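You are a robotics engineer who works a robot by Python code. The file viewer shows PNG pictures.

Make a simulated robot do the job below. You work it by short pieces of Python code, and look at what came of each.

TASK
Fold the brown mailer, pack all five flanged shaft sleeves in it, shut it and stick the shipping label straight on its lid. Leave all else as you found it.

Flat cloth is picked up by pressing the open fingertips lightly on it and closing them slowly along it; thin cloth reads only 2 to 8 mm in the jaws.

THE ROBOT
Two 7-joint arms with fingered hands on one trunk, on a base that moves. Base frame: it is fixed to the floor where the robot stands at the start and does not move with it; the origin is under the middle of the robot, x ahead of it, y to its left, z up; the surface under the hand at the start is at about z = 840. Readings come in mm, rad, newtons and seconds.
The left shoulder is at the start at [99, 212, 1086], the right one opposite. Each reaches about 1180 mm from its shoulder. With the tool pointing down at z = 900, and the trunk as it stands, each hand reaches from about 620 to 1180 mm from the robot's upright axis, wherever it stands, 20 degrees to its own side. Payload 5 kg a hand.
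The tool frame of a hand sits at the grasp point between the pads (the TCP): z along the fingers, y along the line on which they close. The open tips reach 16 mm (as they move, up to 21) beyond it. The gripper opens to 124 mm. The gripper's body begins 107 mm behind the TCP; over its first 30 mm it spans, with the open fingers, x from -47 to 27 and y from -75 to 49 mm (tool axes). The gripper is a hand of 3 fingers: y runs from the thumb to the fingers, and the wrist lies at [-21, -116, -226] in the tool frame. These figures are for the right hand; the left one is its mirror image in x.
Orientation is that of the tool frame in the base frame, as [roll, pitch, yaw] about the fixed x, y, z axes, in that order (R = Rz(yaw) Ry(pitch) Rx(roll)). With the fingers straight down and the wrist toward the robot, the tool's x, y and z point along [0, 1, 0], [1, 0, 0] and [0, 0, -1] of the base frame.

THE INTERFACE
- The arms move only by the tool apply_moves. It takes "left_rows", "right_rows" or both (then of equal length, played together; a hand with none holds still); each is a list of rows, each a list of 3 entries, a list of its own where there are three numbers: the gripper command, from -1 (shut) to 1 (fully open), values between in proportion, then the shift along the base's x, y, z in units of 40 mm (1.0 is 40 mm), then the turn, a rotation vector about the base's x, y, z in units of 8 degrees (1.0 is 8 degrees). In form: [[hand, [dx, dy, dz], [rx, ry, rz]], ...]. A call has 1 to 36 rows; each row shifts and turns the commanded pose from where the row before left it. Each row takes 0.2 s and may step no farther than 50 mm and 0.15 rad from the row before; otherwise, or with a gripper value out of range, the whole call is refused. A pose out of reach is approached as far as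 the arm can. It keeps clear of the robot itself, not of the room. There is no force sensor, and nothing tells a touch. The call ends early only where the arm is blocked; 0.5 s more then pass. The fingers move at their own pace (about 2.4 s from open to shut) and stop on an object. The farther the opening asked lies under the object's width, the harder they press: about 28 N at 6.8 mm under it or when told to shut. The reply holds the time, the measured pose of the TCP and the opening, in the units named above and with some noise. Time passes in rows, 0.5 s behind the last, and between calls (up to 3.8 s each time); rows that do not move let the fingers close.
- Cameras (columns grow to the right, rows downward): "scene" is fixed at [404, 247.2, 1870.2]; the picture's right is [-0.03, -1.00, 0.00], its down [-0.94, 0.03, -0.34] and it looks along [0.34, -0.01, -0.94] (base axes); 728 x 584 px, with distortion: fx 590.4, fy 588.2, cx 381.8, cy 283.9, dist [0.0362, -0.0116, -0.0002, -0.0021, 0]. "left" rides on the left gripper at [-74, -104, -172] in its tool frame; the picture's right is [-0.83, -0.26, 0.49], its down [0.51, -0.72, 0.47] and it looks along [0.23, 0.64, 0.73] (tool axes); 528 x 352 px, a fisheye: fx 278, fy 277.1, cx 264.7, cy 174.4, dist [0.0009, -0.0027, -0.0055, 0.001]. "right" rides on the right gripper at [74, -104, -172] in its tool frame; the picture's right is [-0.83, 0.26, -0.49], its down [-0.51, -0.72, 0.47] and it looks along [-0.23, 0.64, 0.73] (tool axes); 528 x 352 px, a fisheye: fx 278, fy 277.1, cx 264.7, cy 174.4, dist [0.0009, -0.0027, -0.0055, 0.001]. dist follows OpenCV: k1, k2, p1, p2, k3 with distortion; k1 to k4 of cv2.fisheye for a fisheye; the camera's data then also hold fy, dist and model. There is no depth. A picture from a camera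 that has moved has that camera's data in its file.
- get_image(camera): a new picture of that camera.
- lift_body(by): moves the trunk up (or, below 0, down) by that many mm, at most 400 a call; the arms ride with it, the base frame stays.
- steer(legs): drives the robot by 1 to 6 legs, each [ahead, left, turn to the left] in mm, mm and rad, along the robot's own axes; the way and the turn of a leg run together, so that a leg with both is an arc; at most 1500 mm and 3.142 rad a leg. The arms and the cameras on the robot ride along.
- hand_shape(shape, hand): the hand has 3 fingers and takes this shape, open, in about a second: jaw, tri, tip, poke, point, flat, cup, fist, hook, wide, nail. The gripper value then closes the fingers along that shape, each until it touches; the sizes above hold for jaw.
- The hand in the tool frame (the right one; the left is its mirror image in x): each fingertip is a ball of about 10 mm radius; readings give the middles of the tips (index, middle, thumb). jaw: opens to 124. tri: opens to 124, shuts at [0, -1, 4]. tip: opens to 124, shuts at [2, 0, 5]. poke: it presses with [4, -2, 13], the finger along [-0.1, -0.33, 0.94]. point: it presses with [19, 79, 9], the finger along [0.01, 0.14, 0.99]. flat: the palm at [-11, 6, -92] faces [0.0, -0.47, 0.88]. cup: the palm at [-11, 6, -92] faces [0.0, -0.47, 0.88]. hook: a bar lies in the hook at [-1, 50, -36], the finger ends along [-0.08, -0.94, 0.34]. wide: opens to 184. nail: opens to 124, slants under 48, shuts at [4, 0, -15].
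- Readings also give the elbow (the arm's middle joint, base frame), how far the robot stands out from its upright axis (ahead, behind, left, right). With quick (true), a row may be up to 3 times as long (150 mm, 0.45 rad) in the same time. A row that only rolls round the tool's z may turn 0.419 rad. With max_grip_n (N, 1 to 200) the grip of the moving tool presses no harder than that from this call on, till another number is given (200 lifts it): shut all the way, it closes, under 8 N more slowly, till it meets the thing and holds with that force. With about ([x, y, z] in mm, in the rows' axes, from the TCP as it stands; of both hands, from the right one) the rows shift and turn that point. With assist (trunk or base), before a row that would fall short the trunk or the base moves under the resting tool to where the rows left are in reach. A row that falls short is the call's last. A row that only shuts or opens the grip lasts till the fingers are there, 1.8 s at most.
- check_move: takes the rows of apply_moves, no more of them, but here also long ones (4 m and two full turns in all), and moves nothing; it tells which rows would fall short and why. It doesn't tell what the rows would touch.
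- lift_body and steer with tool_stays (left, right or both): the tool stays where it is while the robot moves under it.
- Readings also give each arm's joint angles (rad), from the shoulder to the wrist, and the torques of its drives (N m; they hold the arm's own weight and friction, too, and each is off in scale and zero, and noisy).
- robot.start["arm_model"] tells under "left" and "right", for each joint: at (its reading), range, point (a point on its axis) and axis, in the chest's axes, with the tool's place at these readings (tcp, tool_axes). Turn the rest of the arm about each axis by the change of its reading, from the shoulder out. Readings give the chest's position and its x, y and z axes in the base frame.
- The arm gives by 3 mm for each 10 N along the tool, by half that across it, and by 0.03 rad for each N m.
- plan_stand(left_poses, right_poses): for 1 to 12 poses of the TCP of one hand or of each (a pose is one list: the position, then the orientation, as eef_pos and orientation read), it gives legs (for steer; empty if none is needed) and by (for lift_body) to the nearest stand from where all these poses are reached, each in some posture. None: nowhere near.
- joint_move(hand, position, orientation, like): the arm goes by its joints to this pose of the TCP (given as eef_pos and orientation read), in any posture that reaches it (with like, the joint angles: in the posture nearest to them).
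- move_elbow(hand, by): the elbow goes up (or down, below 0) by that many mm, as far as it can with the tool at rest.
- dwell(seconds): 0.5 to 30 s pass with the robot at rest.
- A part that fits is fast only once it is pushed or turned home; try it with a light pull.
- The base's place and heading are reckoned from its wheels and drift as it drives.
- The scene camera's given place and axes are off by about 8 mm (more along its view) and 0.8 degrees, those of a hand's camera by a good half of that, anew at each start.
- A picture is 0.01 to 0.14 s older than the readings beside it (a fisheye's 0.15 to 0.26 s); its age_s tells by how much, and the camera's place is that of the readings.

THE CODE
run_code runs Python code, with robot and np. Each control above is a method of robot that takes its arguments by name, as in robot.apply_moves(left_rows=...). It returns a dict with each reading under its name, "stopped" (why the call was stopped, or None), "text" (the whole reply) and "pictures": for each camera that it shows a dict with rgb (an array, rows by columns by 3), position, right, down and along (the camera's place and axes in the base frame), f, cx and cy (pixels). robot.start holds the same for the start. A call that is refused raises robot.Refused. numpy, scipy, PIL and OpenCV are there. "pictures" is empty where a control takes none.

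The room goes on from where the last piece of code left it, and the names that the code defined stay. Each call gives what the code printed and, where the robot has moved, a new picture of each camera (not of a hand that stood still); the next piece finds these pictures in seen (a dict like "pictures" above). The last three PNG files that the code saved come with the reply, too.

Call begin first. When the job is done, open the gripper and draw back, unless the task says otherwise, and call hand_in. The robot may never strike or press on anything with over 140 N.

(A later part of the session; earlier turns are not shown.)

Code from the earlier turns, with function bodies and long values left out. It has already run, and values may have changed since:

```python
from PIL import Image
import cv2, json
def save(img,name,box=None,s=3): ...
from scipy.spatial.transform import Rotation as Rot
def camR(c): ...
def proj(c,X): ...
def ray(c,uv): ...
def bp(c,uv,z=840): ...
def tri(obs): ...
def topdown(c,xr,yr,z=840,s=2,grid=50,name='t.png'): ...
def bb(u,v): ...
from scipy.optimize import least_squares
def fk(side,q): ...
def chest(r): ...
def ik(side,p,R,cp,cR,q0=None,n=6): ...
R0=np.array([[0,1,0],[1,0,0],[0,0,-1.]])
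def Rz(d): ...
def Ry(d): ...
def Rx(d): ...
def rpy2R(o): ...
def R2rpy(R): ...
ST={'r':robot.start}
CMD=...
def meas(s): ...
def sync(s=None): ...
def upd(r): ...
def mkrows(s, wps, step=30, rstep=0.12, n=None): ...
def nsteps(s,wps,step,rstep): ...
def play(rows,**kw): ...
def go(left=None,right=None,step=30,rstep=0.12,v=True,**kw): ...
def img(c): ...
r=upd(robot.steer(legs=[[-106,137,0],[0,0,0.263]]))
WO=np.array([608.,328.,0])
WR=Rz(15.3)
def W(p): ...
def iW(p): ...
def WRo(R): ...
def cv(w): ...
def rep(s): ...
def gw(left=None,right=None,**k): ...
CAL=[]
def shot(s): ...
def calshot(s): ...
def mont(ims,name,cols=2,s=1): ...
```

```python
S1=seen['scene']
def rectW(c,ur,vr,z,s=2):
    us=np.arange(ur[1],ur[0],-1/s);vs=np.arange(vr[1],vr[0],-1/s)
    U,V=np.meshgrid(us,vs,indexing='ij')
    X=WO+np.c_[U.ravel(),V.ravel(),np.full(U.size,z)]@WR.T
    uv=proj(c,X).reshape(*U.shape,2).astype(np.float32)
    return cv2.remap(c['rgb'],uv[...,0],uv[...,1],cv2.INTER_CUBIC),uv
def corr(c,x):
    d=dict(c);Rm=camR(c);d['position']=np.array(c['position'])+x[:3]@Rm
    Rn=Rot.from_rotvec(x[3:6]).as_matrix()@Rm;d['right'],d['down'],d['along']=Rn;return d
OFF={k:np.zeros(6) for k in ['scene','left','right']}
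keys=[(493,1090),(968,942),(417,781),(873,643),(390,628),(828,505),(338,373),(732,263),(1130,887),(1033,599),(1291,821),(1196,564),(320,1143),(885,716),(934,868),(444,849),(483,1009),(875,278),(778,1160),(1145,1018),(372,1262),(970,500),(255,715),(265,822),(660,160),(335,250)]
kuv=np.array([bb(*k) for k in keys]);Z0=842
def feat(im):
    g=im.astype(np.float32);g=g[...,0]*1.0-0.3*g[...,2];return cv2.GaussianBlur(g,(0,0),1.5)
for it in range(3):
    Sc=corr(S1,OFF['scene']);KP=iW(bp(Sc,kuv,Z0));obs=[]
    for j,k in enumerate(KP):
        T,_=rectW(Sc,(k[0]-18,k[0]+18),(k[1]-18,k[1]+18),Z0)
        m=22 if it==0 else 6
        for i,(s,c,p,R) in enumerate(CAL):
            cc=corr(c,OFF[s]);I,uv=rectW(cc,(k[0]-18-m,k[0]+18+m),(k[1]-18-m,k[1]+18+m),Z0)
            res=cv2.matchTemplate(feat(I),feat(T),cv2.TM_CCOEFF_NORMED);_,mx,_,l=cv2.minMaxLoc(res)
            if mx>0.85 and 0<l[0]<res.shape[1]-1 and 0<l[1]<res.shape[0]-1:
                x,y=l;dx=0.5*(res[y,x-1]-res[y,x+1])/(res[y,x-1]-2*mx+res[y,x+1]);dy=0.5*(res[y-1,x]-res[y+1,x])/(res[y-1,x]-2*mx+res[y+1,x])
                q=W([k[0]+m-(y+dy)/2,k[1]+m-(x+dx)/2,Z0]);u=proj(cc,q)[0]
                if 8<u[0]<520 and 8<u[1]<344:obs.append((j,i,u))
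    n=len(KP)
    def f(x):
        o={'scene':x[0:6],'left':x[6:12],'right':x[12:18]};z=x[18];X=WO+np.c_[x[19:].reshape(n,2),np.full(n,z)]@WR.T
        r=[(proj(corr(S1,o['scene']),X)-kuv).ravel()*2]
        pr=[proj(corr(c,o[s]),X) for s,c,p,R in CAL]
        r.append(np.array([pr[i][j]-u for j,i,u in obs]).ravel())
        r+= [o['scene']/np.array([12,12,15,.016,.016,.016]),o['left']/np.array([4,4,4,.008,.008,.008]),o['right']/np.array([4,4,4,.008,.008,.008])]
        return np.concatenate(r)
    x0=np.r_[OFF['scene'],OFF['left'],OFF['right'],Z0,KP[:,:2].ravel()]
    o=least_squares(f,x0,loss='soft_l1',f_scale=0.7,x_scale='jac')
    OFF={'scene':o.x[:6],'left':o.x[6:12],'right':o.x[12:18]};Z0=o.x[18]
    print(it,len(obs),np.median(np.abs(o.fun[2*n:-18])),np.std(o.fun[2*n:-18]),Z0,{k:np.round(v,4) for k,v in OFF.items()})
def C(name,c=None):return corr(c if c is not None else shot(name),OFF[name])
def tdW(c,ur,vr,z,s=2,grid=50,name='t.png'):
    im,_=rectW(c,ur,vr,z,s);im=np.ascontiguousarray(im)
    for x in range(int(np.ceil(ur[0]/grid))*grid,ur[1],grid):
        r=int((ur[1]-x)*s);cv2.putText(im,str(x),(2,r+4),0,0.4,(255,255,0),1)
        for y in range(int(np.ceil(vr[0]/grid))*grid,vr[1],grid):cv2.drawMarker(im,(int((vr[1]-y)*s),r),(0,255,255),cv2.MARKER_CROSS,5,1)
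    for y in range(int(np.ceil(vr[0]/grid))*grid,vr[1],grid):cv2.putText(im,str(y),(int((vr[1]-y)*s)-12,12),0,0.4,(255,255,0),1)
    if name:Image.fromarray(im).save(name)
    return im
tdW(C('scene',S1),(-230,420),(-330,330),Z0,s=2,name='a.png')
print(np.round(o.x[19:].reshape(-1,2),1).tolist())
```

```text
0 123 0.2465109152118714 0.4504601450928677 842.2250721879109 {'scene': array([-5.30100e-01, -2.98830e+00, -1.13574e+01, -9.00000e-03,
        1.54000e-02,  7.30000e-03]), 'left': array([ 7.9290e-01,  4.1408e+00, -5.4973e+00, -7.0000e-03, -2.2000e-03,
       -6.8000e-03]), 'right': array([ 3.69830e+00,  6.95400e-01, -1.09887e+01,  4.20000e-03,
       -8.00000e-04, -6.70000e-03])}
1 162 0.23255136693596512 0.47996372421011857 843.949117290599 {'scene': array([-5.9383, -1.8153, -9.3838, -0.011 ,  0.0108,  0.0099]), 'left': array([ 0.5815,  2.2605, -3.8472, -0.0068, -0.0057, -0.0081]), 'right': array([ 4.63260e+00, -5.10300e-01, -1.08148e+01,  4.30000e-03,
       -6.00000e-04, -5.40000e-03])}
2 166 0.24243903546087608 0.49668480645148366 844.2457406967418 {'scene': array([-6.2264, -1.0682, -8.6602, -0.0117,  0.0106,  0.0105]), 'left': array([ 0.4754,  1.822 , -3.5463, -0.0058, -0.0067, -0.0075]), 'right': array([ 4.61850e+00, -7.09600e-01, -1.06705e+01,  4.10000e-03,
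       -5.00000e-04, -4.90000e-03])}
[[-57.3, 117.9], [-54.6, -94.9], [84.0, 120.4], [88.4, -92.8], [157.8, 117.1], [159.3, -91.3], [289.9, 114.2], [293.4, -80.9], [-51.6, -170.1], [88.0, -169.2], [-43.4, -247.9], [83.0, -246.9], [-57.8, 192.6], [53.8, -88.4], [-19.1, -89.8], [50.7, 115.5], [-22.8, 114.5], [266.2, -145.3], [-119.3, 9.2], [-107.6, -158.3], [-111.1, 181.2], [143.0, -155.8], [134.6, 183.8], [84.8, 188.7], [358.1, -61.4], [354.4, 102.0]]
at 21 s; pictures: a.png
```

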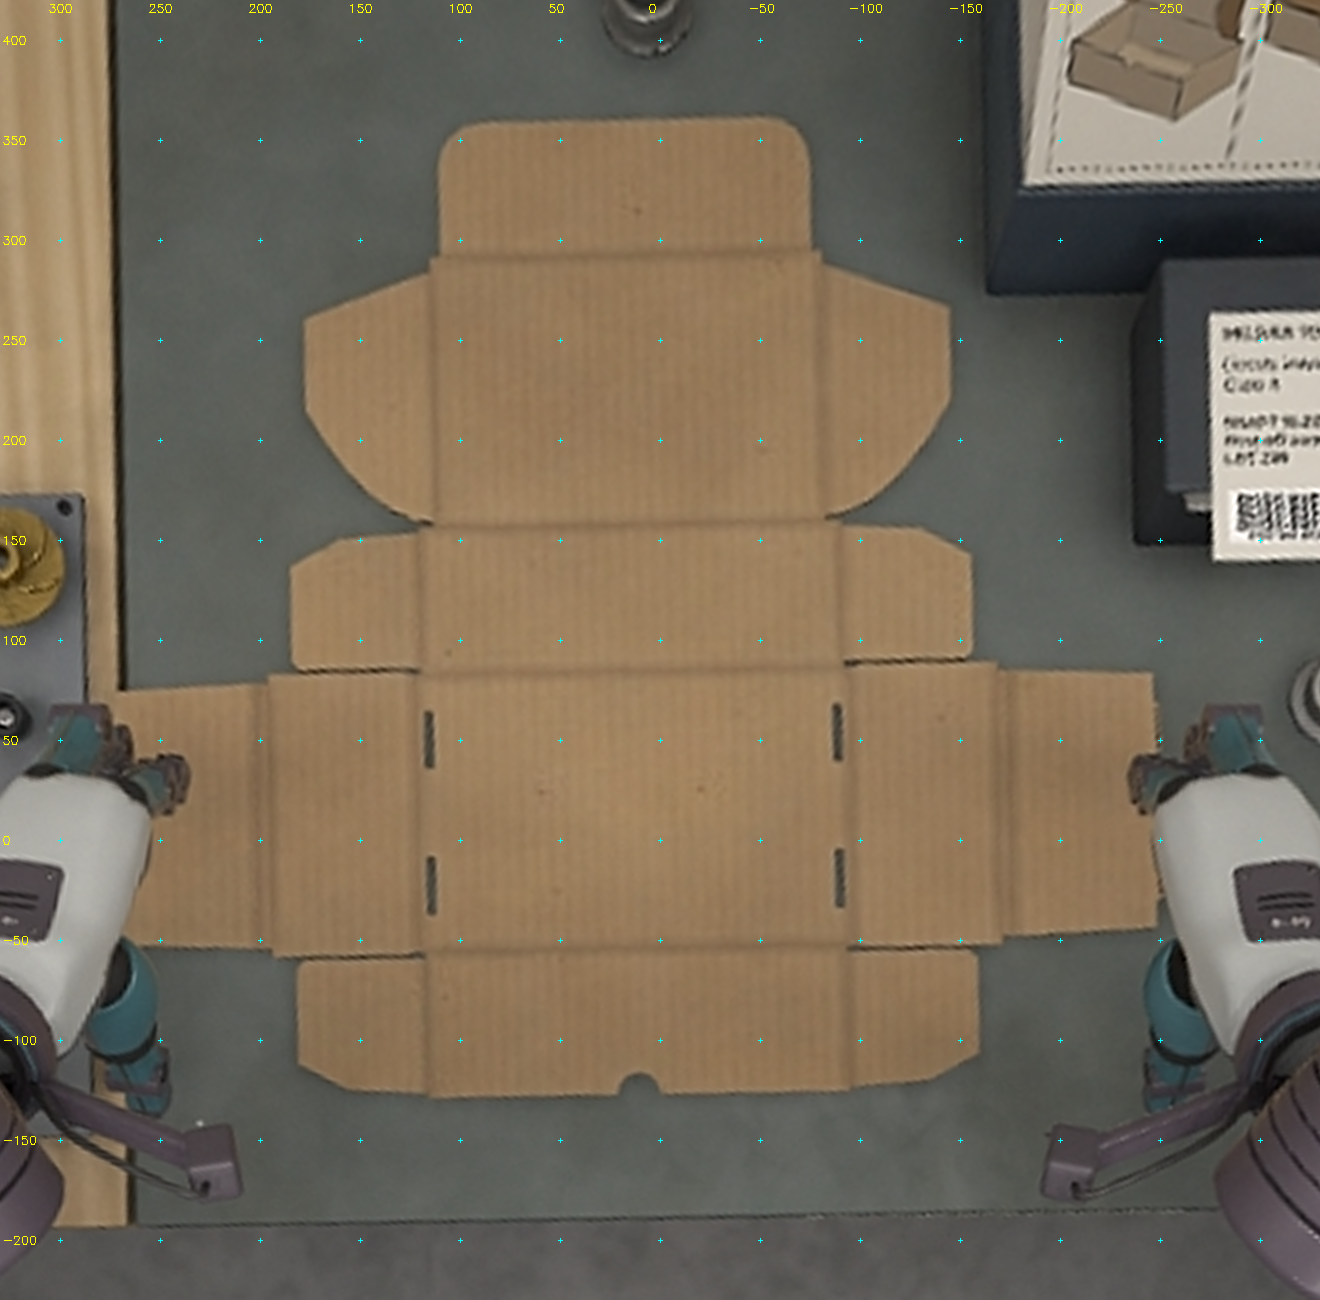

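```python
CM={'left':(np.array([-74,-104,-172.]),np.array([[-0.83,-0.26,0.49],[0.51,-0.72,0.47],[0.23,0.64,0.73]])),'right':(np.array([74,-104,-172.]),np.array([[-0.83,0.26,-0.49],[-0.51,-0.72,0.47],[-0.23,0.64,0.73]]))}
for s,c,p,R in CAL[-2:]:
    CM[s]=(R.T@(np.array(c['position'])-p),camR(c)@R);print(CM[s])
def ikW(s,p,R,n=3):
    cp,cR=chest(ST['r']);e,q=ik(s,W(p),WR@R,cp,cR,q0=ST['r'][s+'_joint angles'],n=n)
    return round(e,1),np.round(q,2),np.round(iW(cp+fk(s,q)[2][[3,5]]@cR.T))
RL=Rz(-75)@Ry(-40)@R0
pL=np.array([70,110,1010.])
print(pL+RL@CM['left'][0],RL@CM['left'][1][2],RL@CM['left'][1][0],ikW('left',pL,RL))
gw(left=[([-40,230,1010],R0,1),(pL,RL,1)],right=([-60,-130,980],R0,1))
```

```text
(array([ -73.29327807, -104.46272982, -173.24749196]), array([[-0.83181938, -0.25936014,  0.49078522],
       [ 0.5043369 , -0.72205296,  0.47343975],
       [ 0.23157051,  0.6413297 ,  0.73153092]]))
(array([  71.92228292, -104.99672377, -170.96225671]), array([[-0.8296253 ,  0.25940615, -0.49424635],
       [-0.50676133, -0.72124727,  0.47217263],
       [-0.2340697 ,  0.64221475,  0.72988074]]))
[ -50.32980687  275.89347221 1075.56793009] [ 0.47253602 -0.86880868 -0.14814641] [-0.77324854 -0.32810046 -0.54267677] (np.float64(0.0), array([ 1.9 ,  0.95, -1.11,  1.65,  2.39, -0.79, -0.98]), array([[-333.,  577., 1014.],
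       [  30.,  341., 1108.]]))
Traceback (most recent call last):
  File "code9", line 11, in <module>
    gw(left=[([-40,230,1010],R0,1),(pL,RL,1)],right=([-60,-130,980],R0,1))
    ~~^^^^^^^^^^^^^^^^^^^^^^^^^^^^^^^^^^^^^^^^^^^^^^^^^^^^^^^^^^^^^^^^^^^^
  File "code7", line 12, in gw
    def gw(left=None,right=None,**k):return go(cv(left),cv(right),**k)
                                            ~~^^^^^^^^^^^^^^^^^^^^^^^^
  File "code5", line 45, in go
    ok=play({s:mkrows(s,w,n=n) for s,w in W.items()},**kw)
               ~~~~~~^^^^^^^^^
  File "code5", line 19, in mkrows
    k=n[i] if n else max(1,int(np.ceil(max(np.linalg.norm(p1-p)/step,np.linalg.norm(rv)/rstep)-1e-6)))
      ~^^^
IndexError: list index out of range
at 21 s; pictures: none, as the robot has not moved
```

```python
def go(left=None,right=None,step=30,rstep=0.12,v=True,**kw):
    Wp={s:(list(w) if isinstance(w,list) else [w]) for s,w in [('left',left),('right',right)] if w is not None}
    L=max(len(w) for w in Wp.values())
    for w in Wp.values(): w+= [(None,None,None)]*(L-len(w))
    ns=[nsteps(s,w,step,rstep) for s,w in Wp.items()]
    n=[max(a) for a in zip(*ns)]
    ok=play({s:mkrows(s,w,n=n) for s,w in Wp.items()},**kw)
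    if v:
        for s in Wp: rep(s)
    return ok
gw(left=[([-40,230,1010],R0,1),(pL,RL,1)],right=([-70,-100,980],R0,1))
def shape(s,n):
    r=upd(robot.hand_shape(shape=n,hand=s));CMD[s]['g']=1.0
    if r['stopped']:print('STOP',r['stopped'])
    return r
def grip(s,g,**k):
    play({s:[[g,[0,0,0],[0,0,0]]]},**k)
def wait(t=0.5):return upd(robot.dwell(seconds=t))
HS={}
for n,g in [('jaw',1),('jaw',-1),('nail',1),('nail',-0.3),('nail',-1),('poke',1),('point',1),('flat',1),('hook',1),('tip',-1)]:
    if g==1 or n=='tip':shape('right',n)
    if g!=1:grip('right',g);grip('right',g)
    wait();HS[(n,g)]=(C('left'),meas('right'),ST['r']['right_fingertips']);print(n,g,ST['r']['right_fingertips'],ST['r']['right_opening'])
mont([v[0]['rgb'][0:352,230:528] for v in HS.values()],'a.png',cols=5,s=1.2)
```

```text
left pW [  67.7  109.8 1008.2] err [-2.3 -0.2 -1.8] rot [-0.2  0.2 -0. ] open 123.8 q [ 1.91  0.95 -1.12  1.65  2.4  -0.78 -0.99] elb [-334.  578. 1014.]
right pW [ -70.3 -100.9  979.9] err [-0.3 -0.9 -0.1] rot [-0.1 -0.   0.1] open 123.9 q [ 2.06  0.77 -1.12  2.21  1.05 -1.75  1.24] elb [-283. -528. 1056.]
jaw 1 [[9.3, 70.4, 4.3], [-16.1, 72.3, 5.2], [0.4, -71.5, 1.8]] 123.9
jaw -1 [[5.4, 4.7, 5.2], [-14.6, 2.8, 2.7], [-1.2, -5.2, 1.9]] 0.3
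nail 1 [[0.4, 71.3, 2.6], [-13.1, -4.5, -57.2], [0.1, -72.2, 2.0]] 116.6
nail -0.3 [[3.6, 32.2, -14.1], [-13.1, -4.5, -57.2], [2.9, -33.1, -17.0]] 43.6
nail -1 [[7.1, 5.1, -15.6], [-12.8, -4.6, -69.1], [2.7, -9.1, -16.7]] 0.0
poke 1 [[5.0, 2.3, 4.3], [-13.2, -4.5, -56.2], [8.8, -5.3, -47.6]] 0.0
point 1 [[18.6, 76.8, 1.7], [-14.0, -9.5, -69.1], [21.9, 37.2, -31.6]] 119.0
flat 1 [[16.0, 117.5, -27.8], [-15.0, 131.1, -24.2], [51.0, 70.2, -58.1]] 0.1
hook 1 [[11.9, 42.2, -20.6], [-15.7, 47.0, -13.5], [61.6, 60.0, -51.1]] 40.1
tip -1 [[-0.2, 34.2, 5.1], [-13.0, -3.9, -55.0], [-0.2, -29.1, 4.3]] 41.9
at 54 s; pictures: scene, right, left, a.png
```

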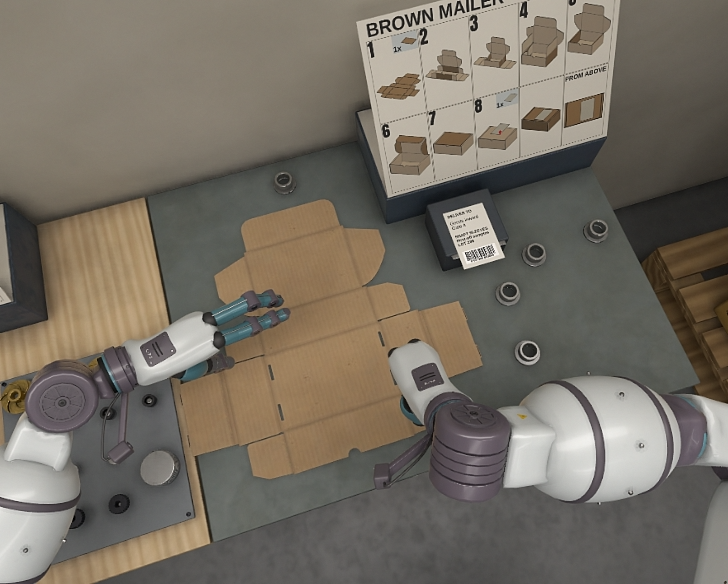

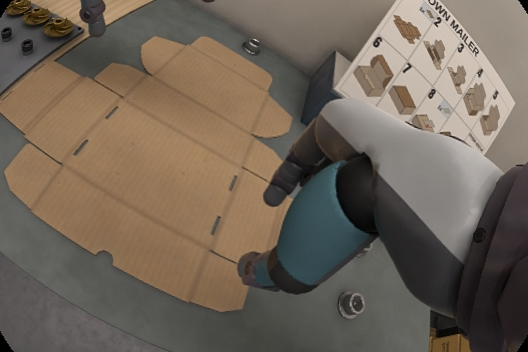

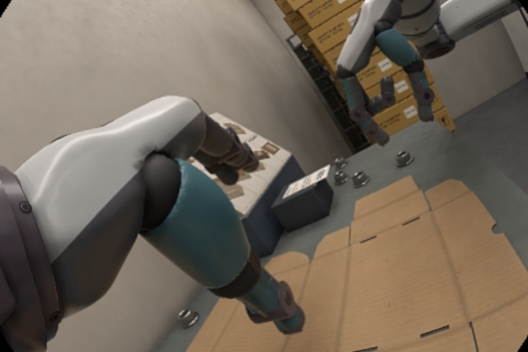

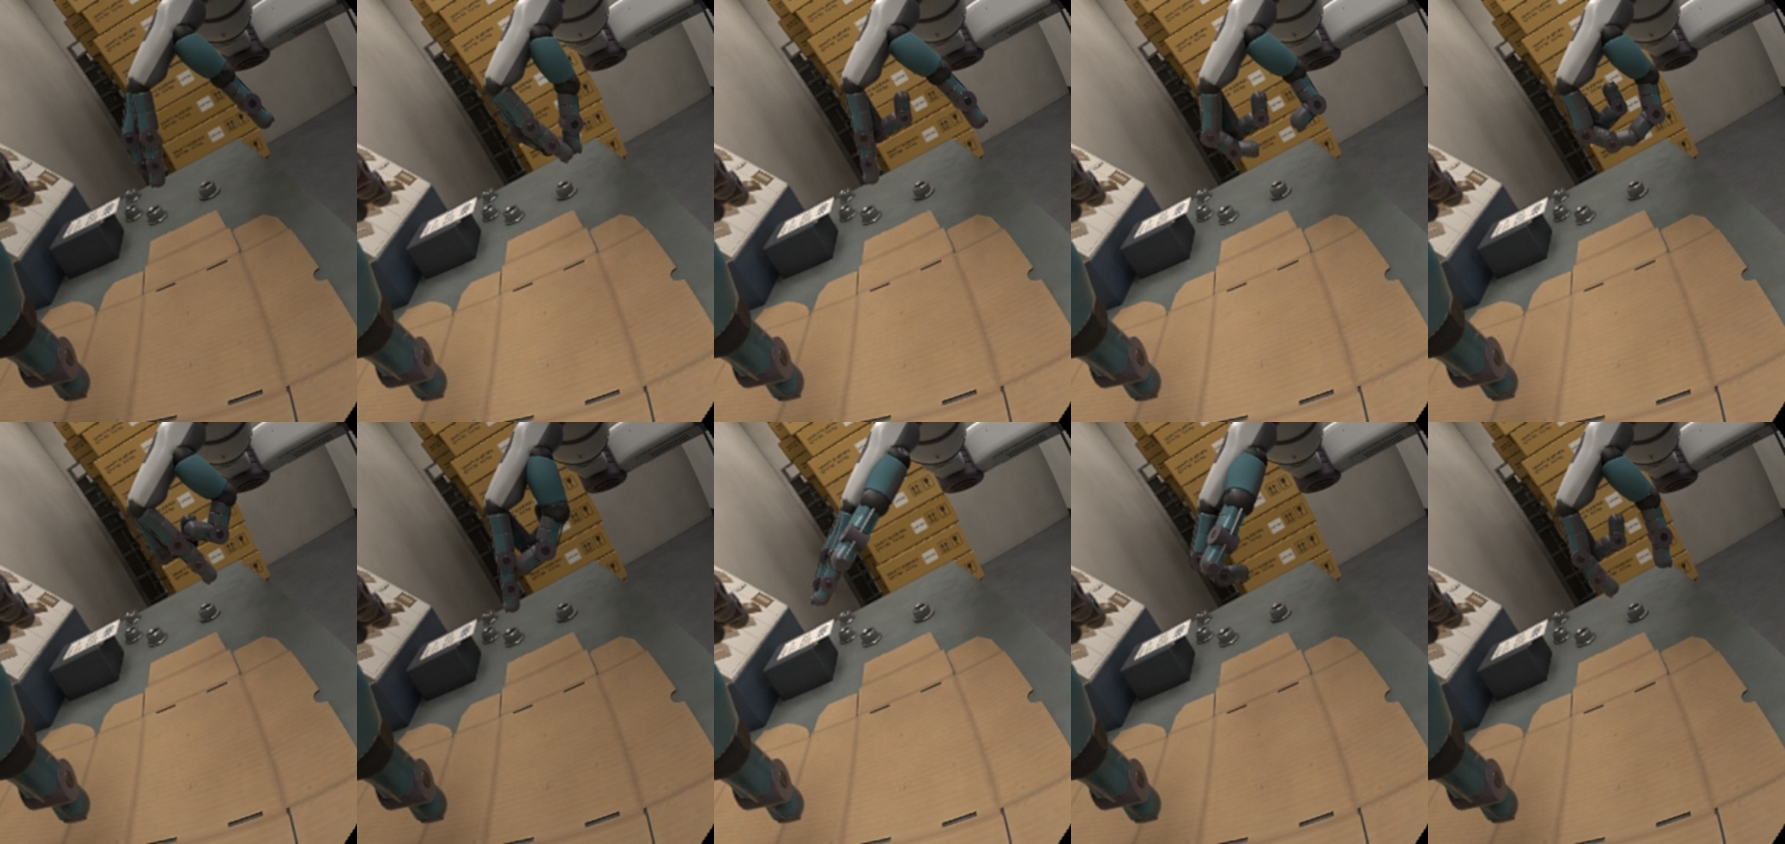

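```python
def rectP(c,o,ex,ey,xr,yr,s=3,grid=20,lab=True):
    # plane o + a*ex + b*ey (base frame); image right = a, down = b
    a=np.arange(xr[0],xr[1],1/s);b=np.arange(yr[0],yr[1],1/s);A,B=np.meshgrid(a,b)
    X=np.array(o)+A.ravel()[:,None]*np.array(ex)+B.ravel()[:,None]*np.array(ey)
    uv=proj(c,X).reshape(*A.shape,2).astype(np.float32)
    im=np.ascontiguousarray(cv2.remap(c['rgb'],uv[...,0],uv[...,1],cv2.INTER_CUBIC))
    if grid:
        for x in range(int(np.ceil(xr[0]/grid))*grid,int(xr[1]),grid):
            if lab:cv2.putText(im,str(x),(int((x-xr[0])*s)-8,10),0,0.35,(255,255,0),1)
            for y in range(int(np.ceil(yr[0]/grid))*grid,int(yr[1]),grid):
                cv2.drawMarker(im,(int((x-xr[0])*s),int((y-yr[0])*s)),(0,255,255),cv2.MARKER_CROSS,3,1)
        for y in range(int(np.ceil(yr[0]/grid))*grid,int(yr[1]),grid):
            if lab:cv2.putText(im,str(y),(0,int((y-yr[0])*s)+4),0,0.35,(255,255,0),1)
    return im
ims=[]
for k in [('jaw',1),('nail',1),('nail',-0.3),('nail',-1),('poke',1),('point',1)]:
    c,(p,R),ft=HS[k];c=dict(c);c['rgb']=(255*(c['rgb']/255.)**0.6).astype(np.uint8)
    im=rectP(c,p+R[:,0]*5,R[:,1],R[:,2],(-100,110),(-170,30),s=2.6)
    for t in ft:cv2.circle(im,(int((t[1]+100)*2.6),int((t[2]+170)*2.6)),26,(255,0,0),1)
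    ims.append(im)
mont(ims,'a.png',cols=3)
print(wait(1)['right_fingertips'])
```

```text
[[3.7, 6.0, 5.6], [-13.8, -4.7, -65.1], [-1.3, -5.8, 3.3]]
at 56 s; pictures: scene, right, a.png
```

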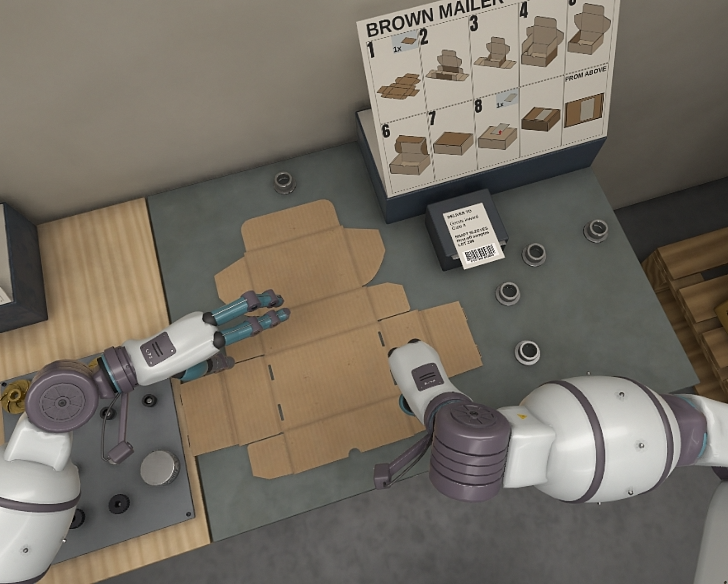

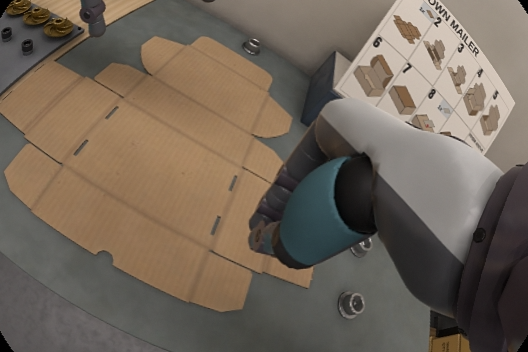

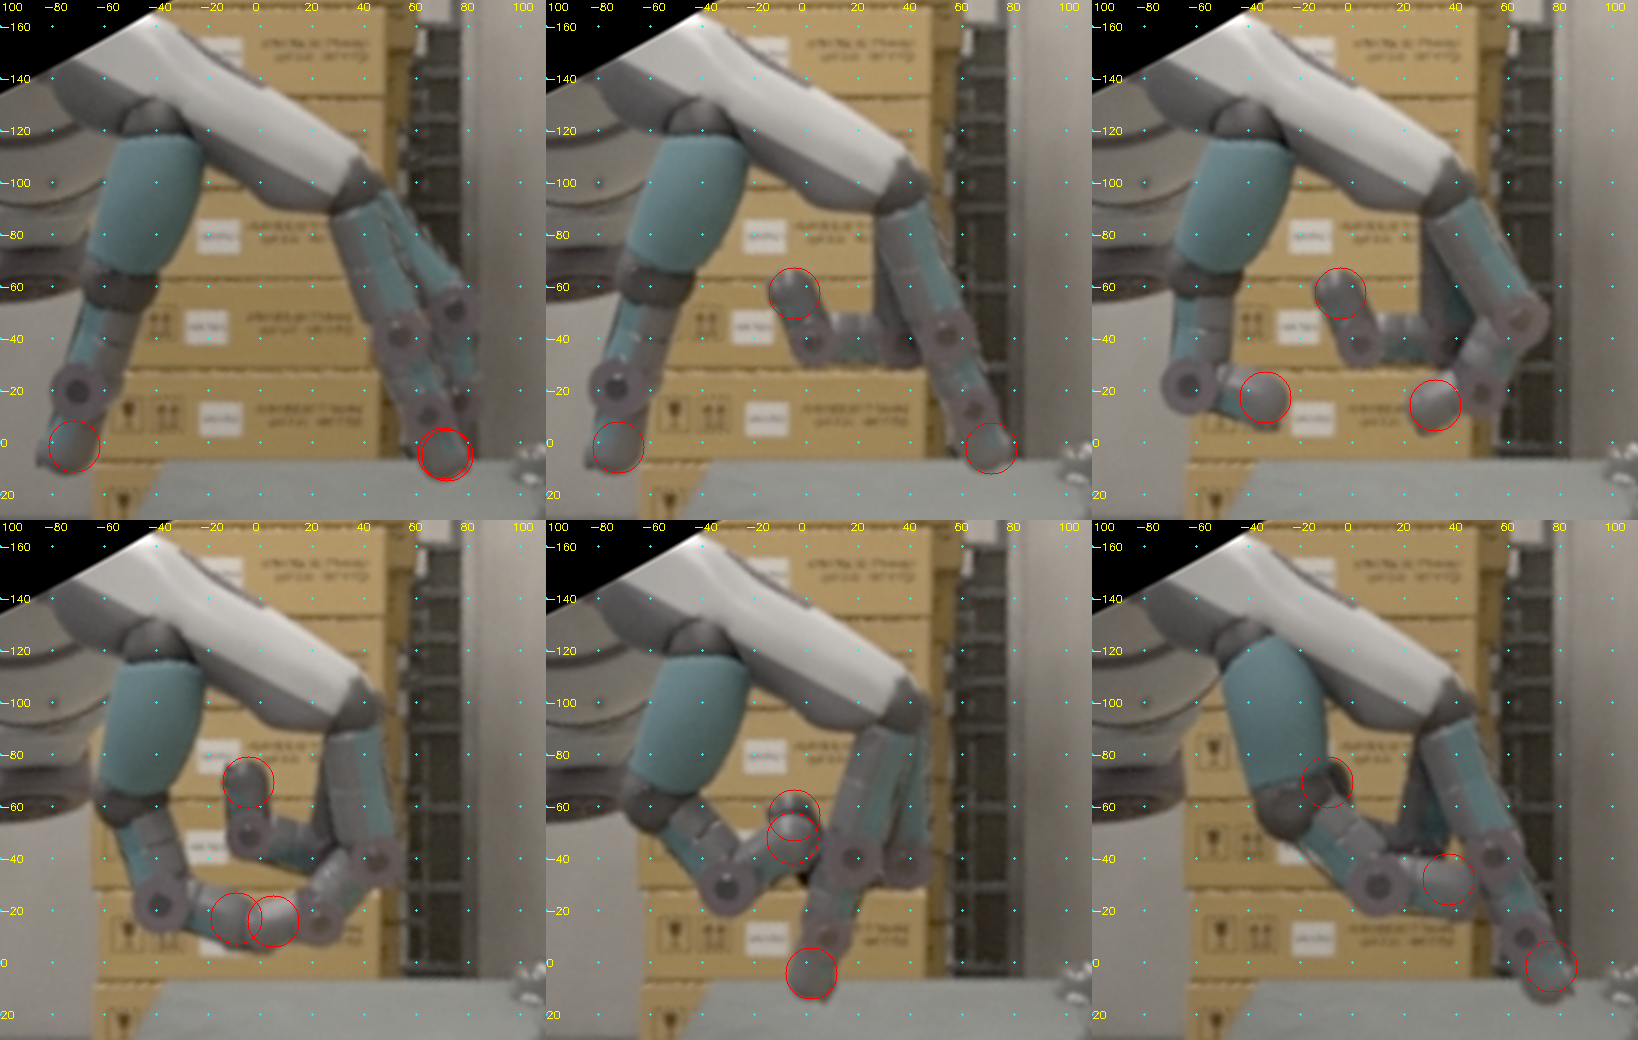

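```python
shape('right','point');wait(1)
ft=np.array(ST['r']['right_fingertips'][0]);print(ft)
tp=np.array([-50,180,1035.])
gw(right=[([-150,-50,1040],R0,1),(tp-R0@ft,R0,1)],step=25)
wait(0.7);c=C('left');p,R=meas('right');c['rgb']=(255*(c['rgb']/255.)**0.6).astype(np.uint8)
ft=np.array(ST['r']['right_fingertips'][0])
im=rectP(c,p+R@ft,R[:,1],R[:,2],(-35,35),(-45,25),s=10,grid=5)
cv2.circle(im,(350,450),100,(255,0,0),1);Image.fromarray(im).save('a.png')
print((np.array(c['position'])-p-R@ft)@R)
```

```text
[19.6 76.7  0. ]
right pW [-127.7  160.6 1033.8] err [-1.   0.2 -1.2] rot [-0.2 -0.  -0. ] open 0.0 q [ 2.5   0.25 -1.44  2.    1.27 -1.74  1.69] elb [-193. -302. 1219.]
[ 99.83600416  -1.19841129 -38.65447257]
at 63 s; pictures: scene, right, a.png
```

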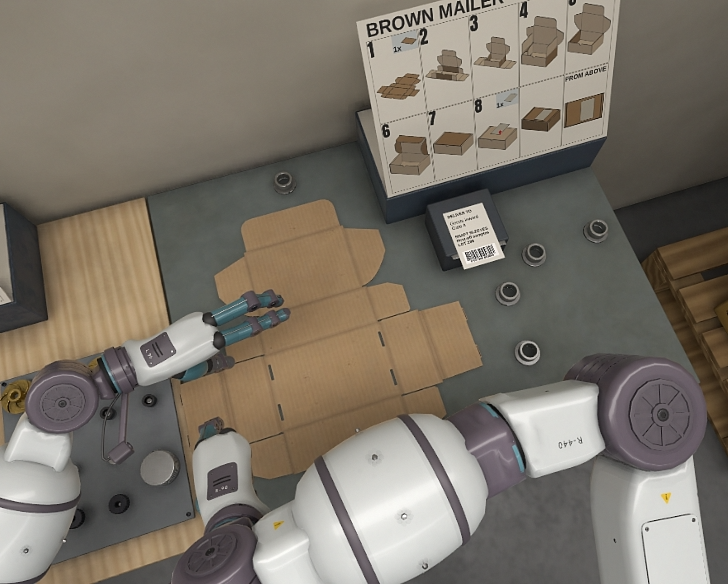

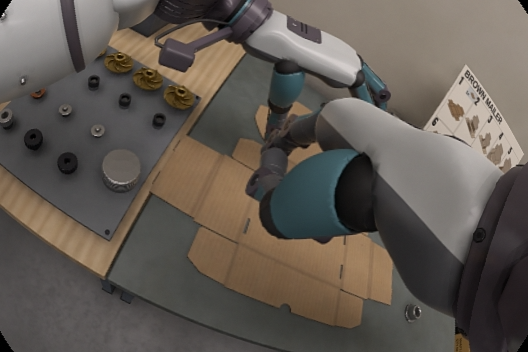

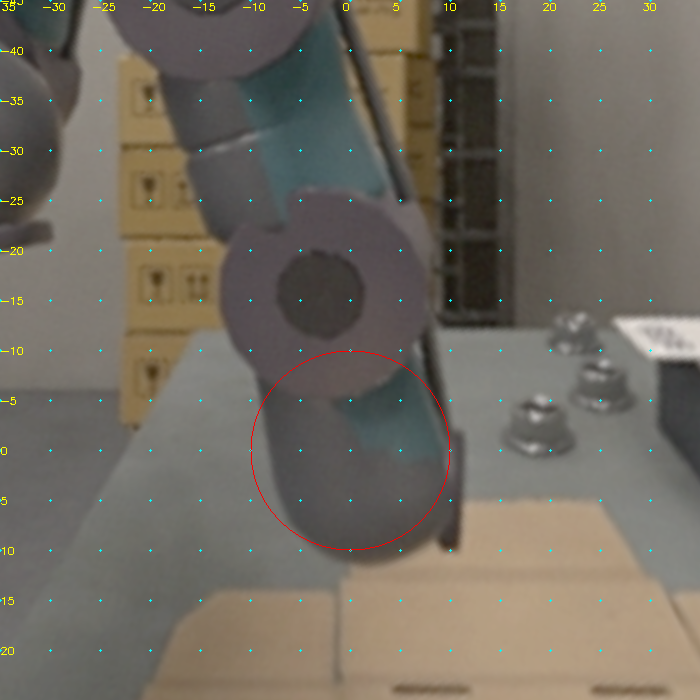

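```python
gw(right=[([-150,-50,1040],R0,1),([-100,-220,1040],R0,1)])
def reframe(du,dv,dyaw):
    global WO,WR
    WO=W([du,dv,0]);WR=WR@Rz(dyaw)
reframe(15.6,12.9,1.0)
def scoopR(az,beta):
    d=np.array([np.cos(np.radians(az)),np.sin(np.radians(az)),0]);k=np.array([0,0,1.]);b=np.radians(beta)
    z=d*np.cos(b)-k*np.sin(b);y=-d*np.sin(b)-k*np.cos(b);return np.c_[np.cross(y,z),y,z]
ftp=np.array([19.6,76.7,0.5])
for nm,tp,az in [('front',[-150,-40,852],0),('front end',[-40,-40,890],0),('right',[0,-270,852],90),('right end',[0,-80,900],90),('wing',[220,-170,852],90)]:
    R=scoopR(az,15);print(nm,ikW('right',np.array(tp)-R@ftp,R,n=5))
shape('left','poke')
RH=Rz(-90)@R0
print(ikW('left',[0,20,860],RH))
gw(left=[([0,150,1000],RH,1),([0,30,880],RH,1)])
def tipW(s,i=0):
    p,R=meas(s);return iW(p+R@np.array(ST['r'][s+'_fingertips'][i]))
print(tipW('left'),ST['r']['left_fingertips'])
```

```text
right pW [ -99.7 -219.6 1037.1] err [ 0.3  0.4 -2.9] rot [-0.1 -0.   0.1] open 0.0 q [ 2.37  1.09 -1.32  2.25  1.3  -1.56  1.11] elb [-405. -622. 1140.]
front (np.float64(0.0), array([ 2.36,  0.52, -1.71,  2.39,  0.99, -1.61, -1.28]), array([[-2.430e+02, -4.320e+02,  1.156e+03],
       [-3.180e+02,  1.000e+00,  1.096e+03]]))
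front end (np.float64(0.0), array([ 2.35,  0.54, -1.63,  2.14,  1.03, -1.52, -1.54]), array([[-2.470e+02, -4.400e+02,  1.155e+03],
       [-2.080e+02,  1.000e+00,  1.134e+03]]))
right (np.float64(0.0), array([ 1.86,  1.08, -1.11,  1.7 ,  2.  , -1.41,  2.1 ]), array([[-435., -627., 1022.],
       [ -41., -438., 1096.]]))
right end (np.float64(0.0), array([ 2.04,  0.86, -1.24,  1.81,  1.93, -1.27,  2.45]), array([[-339., -562., 1048.],
       [ -41., -248., 1144.]]))
wing (np.float64(0.0), array([ 2.04,  0.54, -1.17,  0.94,  1.9 , -1.51,  1.92]), array([[-247., -442., 1035.],
       [ 179., -338., 1096.]]))
(np.float64(0.0), array([ 1.93,  0.67, -1.2 ,  1.66,  1.75, -1.25, -0.63]), array([[-256.,  470.,  998.],
       [  21.,  136., 1086.]]))
left pW [ -2.2  30.1 876.2] err [-2.2  0.1 -3.8] rot [0.1 0.2 0.1] open 0.0 q [ 2.14  0.72 -1.46  1.66  1.92 -1.13 -0.67] elb [-259.  490. 1070.]
[ -8.11292964  38.1497553  876.3364994 ] [[-5.9, -8.1, -0.1], [12.7, -3.7, -57.2], [-23.2, 5.4, -43.2]]
at 72 s; pictures: scene, right, left
```

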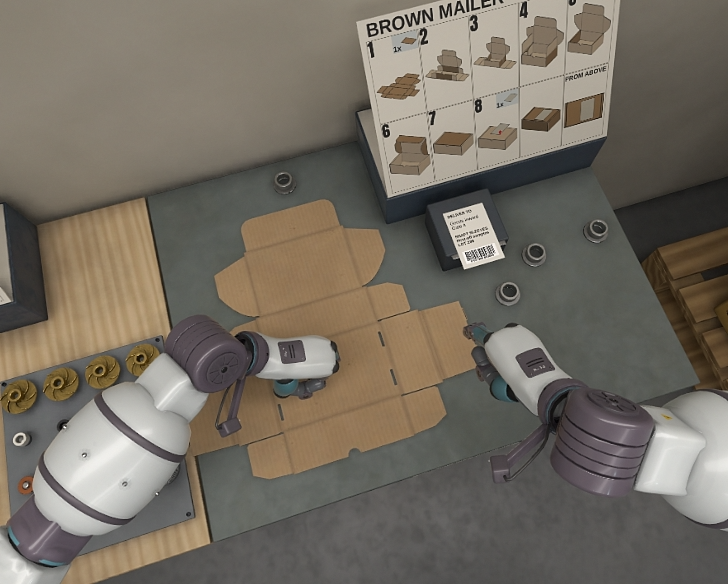

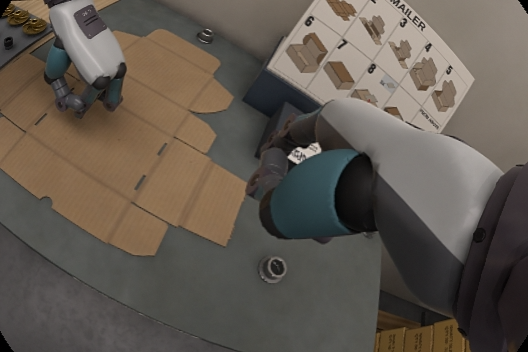

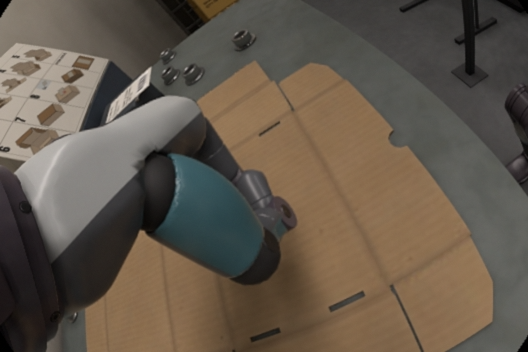

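```python
def jac(s):
    r=ST['r'];q=np.array(r[s+'_joint angles']);cp,cR=chest(r);p0,R0_,_=fk(s,q);J=np.zeros((6,7))
    for i in range(7):
        d=q.copy();d[i]+=1e-4;p1,R1,_=fk(s,d);J[:3,i]=(cR@(p1-p0))@WR/1e-4/1000;J[3:,i]=(cR@Rot.from_matrix(R1@R0_.T).as_rotvec())@WR/1e-4
    return J
def tq(s):return np.array(ST['r'][s+'_joint torques'])
def force(s,t0):
    J=jac(s)[:3];return -np.linalg.lstsq(J.T,tq(s)-t0,rcond=None)[0]
def cmdW(s):return iW(CMD[s]['p'])
def rel(s,d,**k):return gw(**{s:(cmdW(s)+np.array(d,float),None,None)},**k)
for i in range(3):
    wait(0.5);rep('left')
rel('left',[0,0,-16],v=False,step=8);t0=tq('left')
for i in range(9):
    rel('left',[0,0,-1.5],v=False)
    print(np.round(cmdW('left')[2],1),np.round(iW(meas('left')[0]),1),np.round(tipW('left'),1),ST['r']['left_fingertips'][0],np.round(force('left',t0),1))
```

```text
left pW [ -2.2  30.1 876.3] err [-2.2  0.1 -3.7] rot [0.1 0.2 0.1] open 0.0 q [ 2.14  0.72 -1.46  1.66  1.92 -1.13 -0.67] elb [-257.  488. 1070.]
left pW [ -2.2  30.1 876.3] err [-2.2  0.1 -3.7] rot [0.1 0.2 0.1] open 0.0 q [ 2.14  0.72 -1.46  1.66  1.92 -1.13 -0.67] elb [-257.  488. 1070.]
left pW [ -2.2  30.1 876.3] err [-2.2  0.1 -3.7] rot [0.1 0.2 0.1] open 0.0 q [ 2.14  0.72 -1.46  1.66  1.92 -1.13 -0.67] elb [-257.  488. 1070.]
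862.5 [-2.000e-01  2.990e+01  8.606e+02] [ -6.2  38.6 860.9] [-6.0, -8.7, -0.3] [0.3 0.8 1. ]
861.0 [  1.1  28.3 858.7] [ -4.9  36.9 859. ] [-6.0, -8.7, -0.3] [0.9 0.4 1. ]
859.5 [  0.   29.4 857.1] [ -6.7  37.5 857.1] [-6.7, -8.1, 0.0] [-0.8  0.4  0.1]
858.0 [1.000e-01 2.920e+01 8.561e+02] [ -6.5  37.3 855.9] [-6.5, -8.1, 0.2] [-0.2 -0.3  0.2]
856.5 [2.000e-01 2.820e+01 8.554e+02] [ -6.7  39.2 856.2] [-6.9, -11.0, -0.8] [-0.8  1.2  1. ]
855.0 [1.000e-01 2.830e+01 8.553e+02] [ -6.2  35.9 853.8] [-6.3, -7.6, 1.5] [-0.2  0.4  3.7]
853.5 [-8.000e-01  2.910e+01  8.561e+02] [ -6.6  35.3 855.3] [-5.8, -6.2, 0.8] [2.4 1.  7.1]
852.0 [-8.000e-01  2.970e+01  8.566e+02] [ -5.6  35.4 854.4] [-4.7, -5.7, 2.2] [-1.7  4.3 11. ]
850.5 [ -0.9  31.8 859.2] [ -4.4  23.8 853.7] [-3.5, 7.9, 5.6] [-1.7  5.5 19.6]
at 81 s; pictures: scene, left
```

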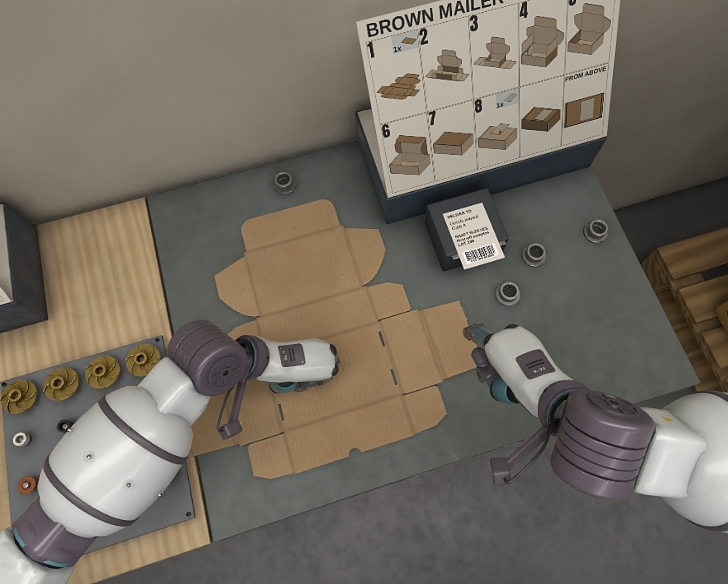

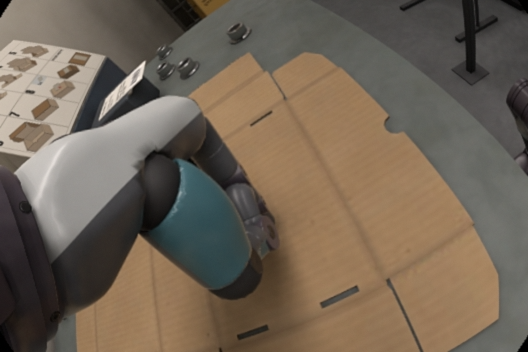

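```python
rel('left',[0,0,1.5]);TL0=t0;print(force('left',TL0),ST['r']['left_fingertips'])
def jm(s,p,R,like=None):
    k={} if like is None else {'like':list(map(float,like))}
    r=upd(robot.joint_move(hand=s,position=list(map(float,W(p))),orientation=R2rpy(WR@R),**k))
    if r['stopped']:print('STOP',r['stopped']);sync(s)
    else:CMD[s]['p']=W(p);CMD[s]['R']=WR@R
    rep(s)
RS=scoopR(0,15)
tp=np.array([-170,-170,980]);e,q,_=ikW('right',tp-RS@ftp,RS,n=5);print(e,q)
jm('right',tp-RS@ftp,RS,like=q)
print(tipW('right'),ST['r']['right_fingertips'])
```

```text
left pW [-8.000e-01  3.050e+01  8.594e+02] err [-0.8  0.5  7.4] rot [-0.4  0.2  0.1] open 0.0 q [ 2.1   0.72 -1.45  1.66  1.9  -1.11 -0.68] elb [-257.  490. 1057.]
[-0.56497239  3.58310894 14.87264312] [[-4.5, 6.1, 6.1], [12.7, -3.7, -57.2], [-8.9, -4.2, -50.5]]
8.6 [ 2.24  0.83 -1.18  2.46  1.27 -1.81 -1.65]
right pW [-149.9 -149.6 1054.5] err [0.8 0.8 0.3] rot [-0.1 -0.1 -0. ] open 0.0 q [ 2.33  0.87 -1.28  2.5   1.25 -1.74 -1.62] elb [-342. -565. 1142.]
[-169.53060106 -169.27322795  980.38184721] [[19.6, 76.7, 0.0], [-13.5, -8.2, -70.2], [22.4, 37.2, -32.3]]
at 86 s; pictures: scene, right
```

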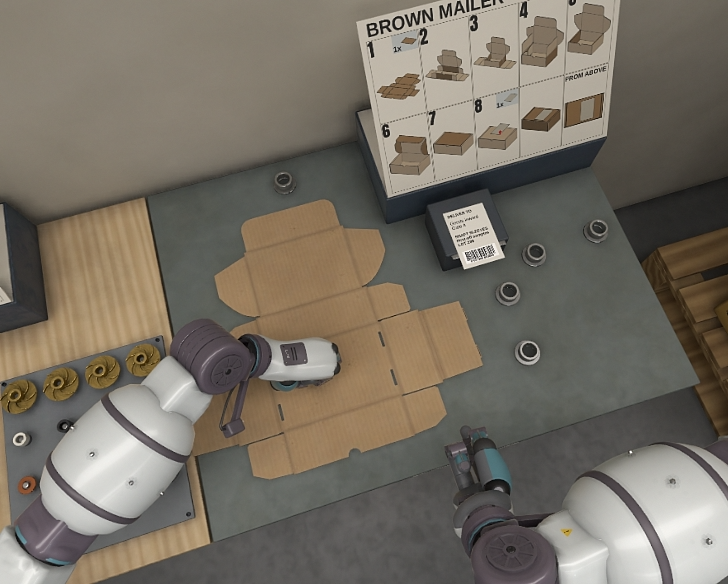

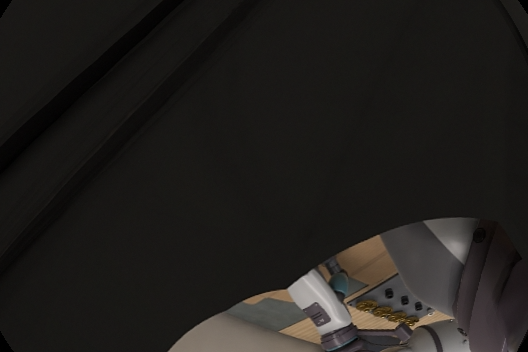

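```python
def tipgo(s,pts,R=None,ft=None,**k):
    # move so that fingertip (tool coords ft) follows pts in W
    R=WR.T@CMD[s]['R'] if R is None else R
    ft=np.array(ST['r'][s+'_fingertips'][0]) if ft is None else ft
    return gw(**{s:[(np.array(p,float)-R@ft,R,None) for p in pts]},**k)
tipgo('right',[[-165,-100,900],[-160,-45,875],[-160,-45,860]],RS,ftp,step=20)
def down(s,t0,n=10,dz=1.0,fmax=3,i=0):
    for j in range(n):
        rel(s,[0,0,-dz],v=False);f=force(s,t0)
        print(np.round(cmdW(s)[2],1),np.round(iW(meas(s)[0]),1),np.round(tipW(s,i),1),ST['r'][s+'_fingertips'][i],np.round(f,1))
        if f[2]>fmax:break
rel('right',[0,0,-1],v=False);TR0=tq('right');down('right',TR0,n=10,fmax=2.5)
def zoom(c,pW,half=40,s=8,name='a.png',g=0.75):
    u=proj(c,W(pW))[0];x,y=int(u[0]),int(u[1]);im=(255*(c['rgb']/255.)**g).astype(np.uint8)
    im=Image.fromarray(im).crop((x-half,y-half,x+half,y+half)).resize((2*half*s,2*half*s),Image.LANCZOS)
    if name:im.save(name)
    return np.array(im)
_=zoom(C('left'),tipW('right'),half=50,s=6)
```

```text
right pW [-141.7  -24.3  934.2] err [-1.   1.1 -0. ] rot [-0.1 -0.3 -0.1] open 0.0 q [ 2.2   0.53 -1.55  2.42  0.94 -1.75 -1.35] elb [-243. -437. 1096.]
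932.2 [-140.4  -25.3  933. ] [-160.1  -44.9  858.9] [19.6, 76.7, 0.0] [ 0.9 -1.4 -1.8]
931.2 [-141.7  -26.3  931.9] [-161.4  -46.   857.8] [19.6, 76.7, 0.0] [ 2.4  1.8 -2.2]
930.2 [-142.1  -25.9  931.4] [-161.8  -45.6  857.3] [19.6, 76.7, 0.0] [-0.  -0.5 -1.2]
929.2 [-140.7  -24.3  930. ] [-160.4  -44.   855.9] [19.6, 76.7, 0.0] [-0.2  0.8 -1.5]
928.2 [-140.4  -24.6  929.5] [-160.1  -44.3  855.4] [19.6, 76.7, 0.0] [ 1.1  0.4 -0.2]
927.2 [-141.2  -27.1  926.6] [-160.9  -46.8  852.5] [19.6, 76.7, 0.0] [ 2.5  0.5 -0.7]
926.2 [-140.1  -26.1  925.1] [-159.8  -45.7  851. ] [19.6, 76.7, 0.0] [ 1.8 -0.1 -1.4]
925.2 [-140.   -26.3  925.9] [-159.6  -46.   851.8] [19.6, 76.7, 0.0] [ 2.6  1.4 -1.7]
924.2 [-140.7  -26.6  924.2] [-160.4  -46.3  850.1] [19.6, 76.7, 0.0] [ 0.5 -2.7 -0.2]
923.2 [-140.6  -25.1  924.5] [-159.1  -44.3  850.4] [19.1, 76.4, 1.2] [0.3 0.  1.4]
at 96 s; pictures: scene, right, left, a.png
```

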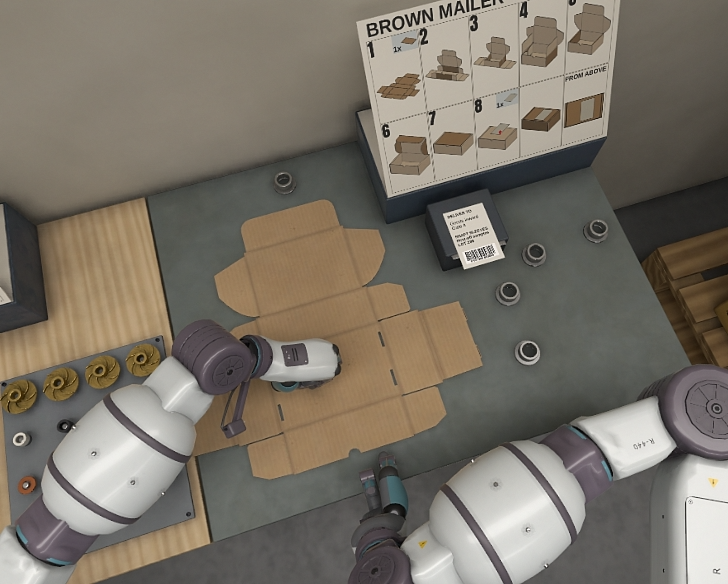

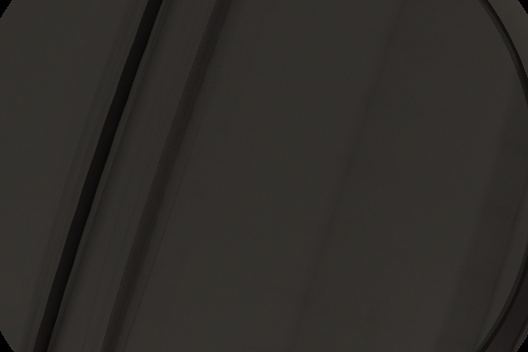

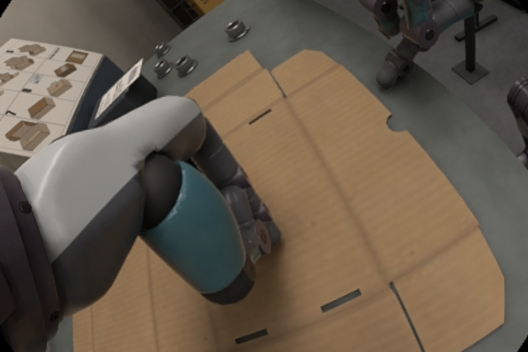

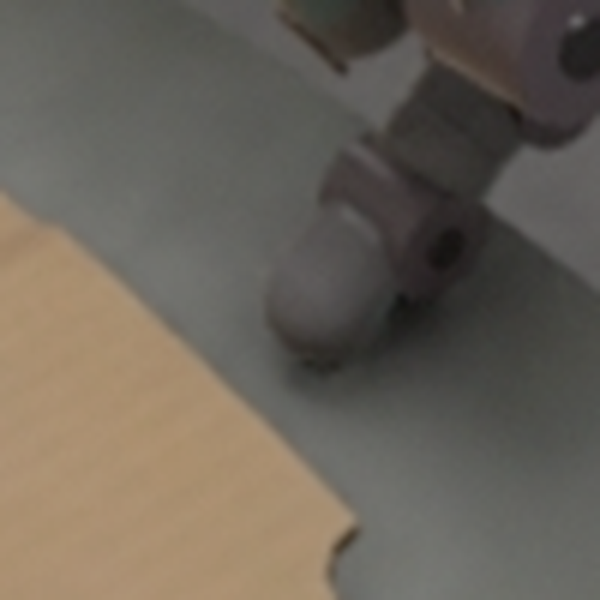

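```python
ims=[]
def log(s,t0,i=0):print(np.round(cmdW(s),1),'tip',np.round(tipW(s,i),1),ST['r'][s+'_fingertips'][i],np.round(force(s,t0),1))
for d in [[7,0,-0.5],[3,0,0],[2,0,0],[2,0,0],[2,0,0],[2,0,0]]:
    rel('right',d,v=False);log('right',TR0);ims.append(zoom(C('left'),[-145,-45,848],half=35,s=6,name=None))
mont(ims,'a.png',cols=3)
```

```text
[-133.6  -25.4  922.7] tip [-155.   -45.8  849.3] [19.3, 76.2, 0.3] [-0.3 -0.5  2.8]
[-130.6  -25.4  922.7] tip [-152.4  -45.5  849. ] [19.2, 77.5, 0.3] [-0.3 -0.9  5. ]
[-128.6  -25.4  922.7] tip [-150.4  -45.3  849.7] [19.2, 77.5, 0.3] [-0.9  1.   3.4]
[-126.6  -25.4  922.7] tip [-148.3  -43.5  849.8] [18.2, 78.3, -0.3] [-2.2 -0.9  5.2]
[-124.6  -25.4  922.7] tip [-147.9  -45.7  850.5] [20.1, 77.0, -0.1] [-2.  -1.2  5.7]
[-122.6  -25.4  922.7] tip [-145.9  -45.5  850.4] [20.1, 77.0, -0.1] [-5.  -2.5  6.1]
at 101 s; pictures: scene, right, a.png
```

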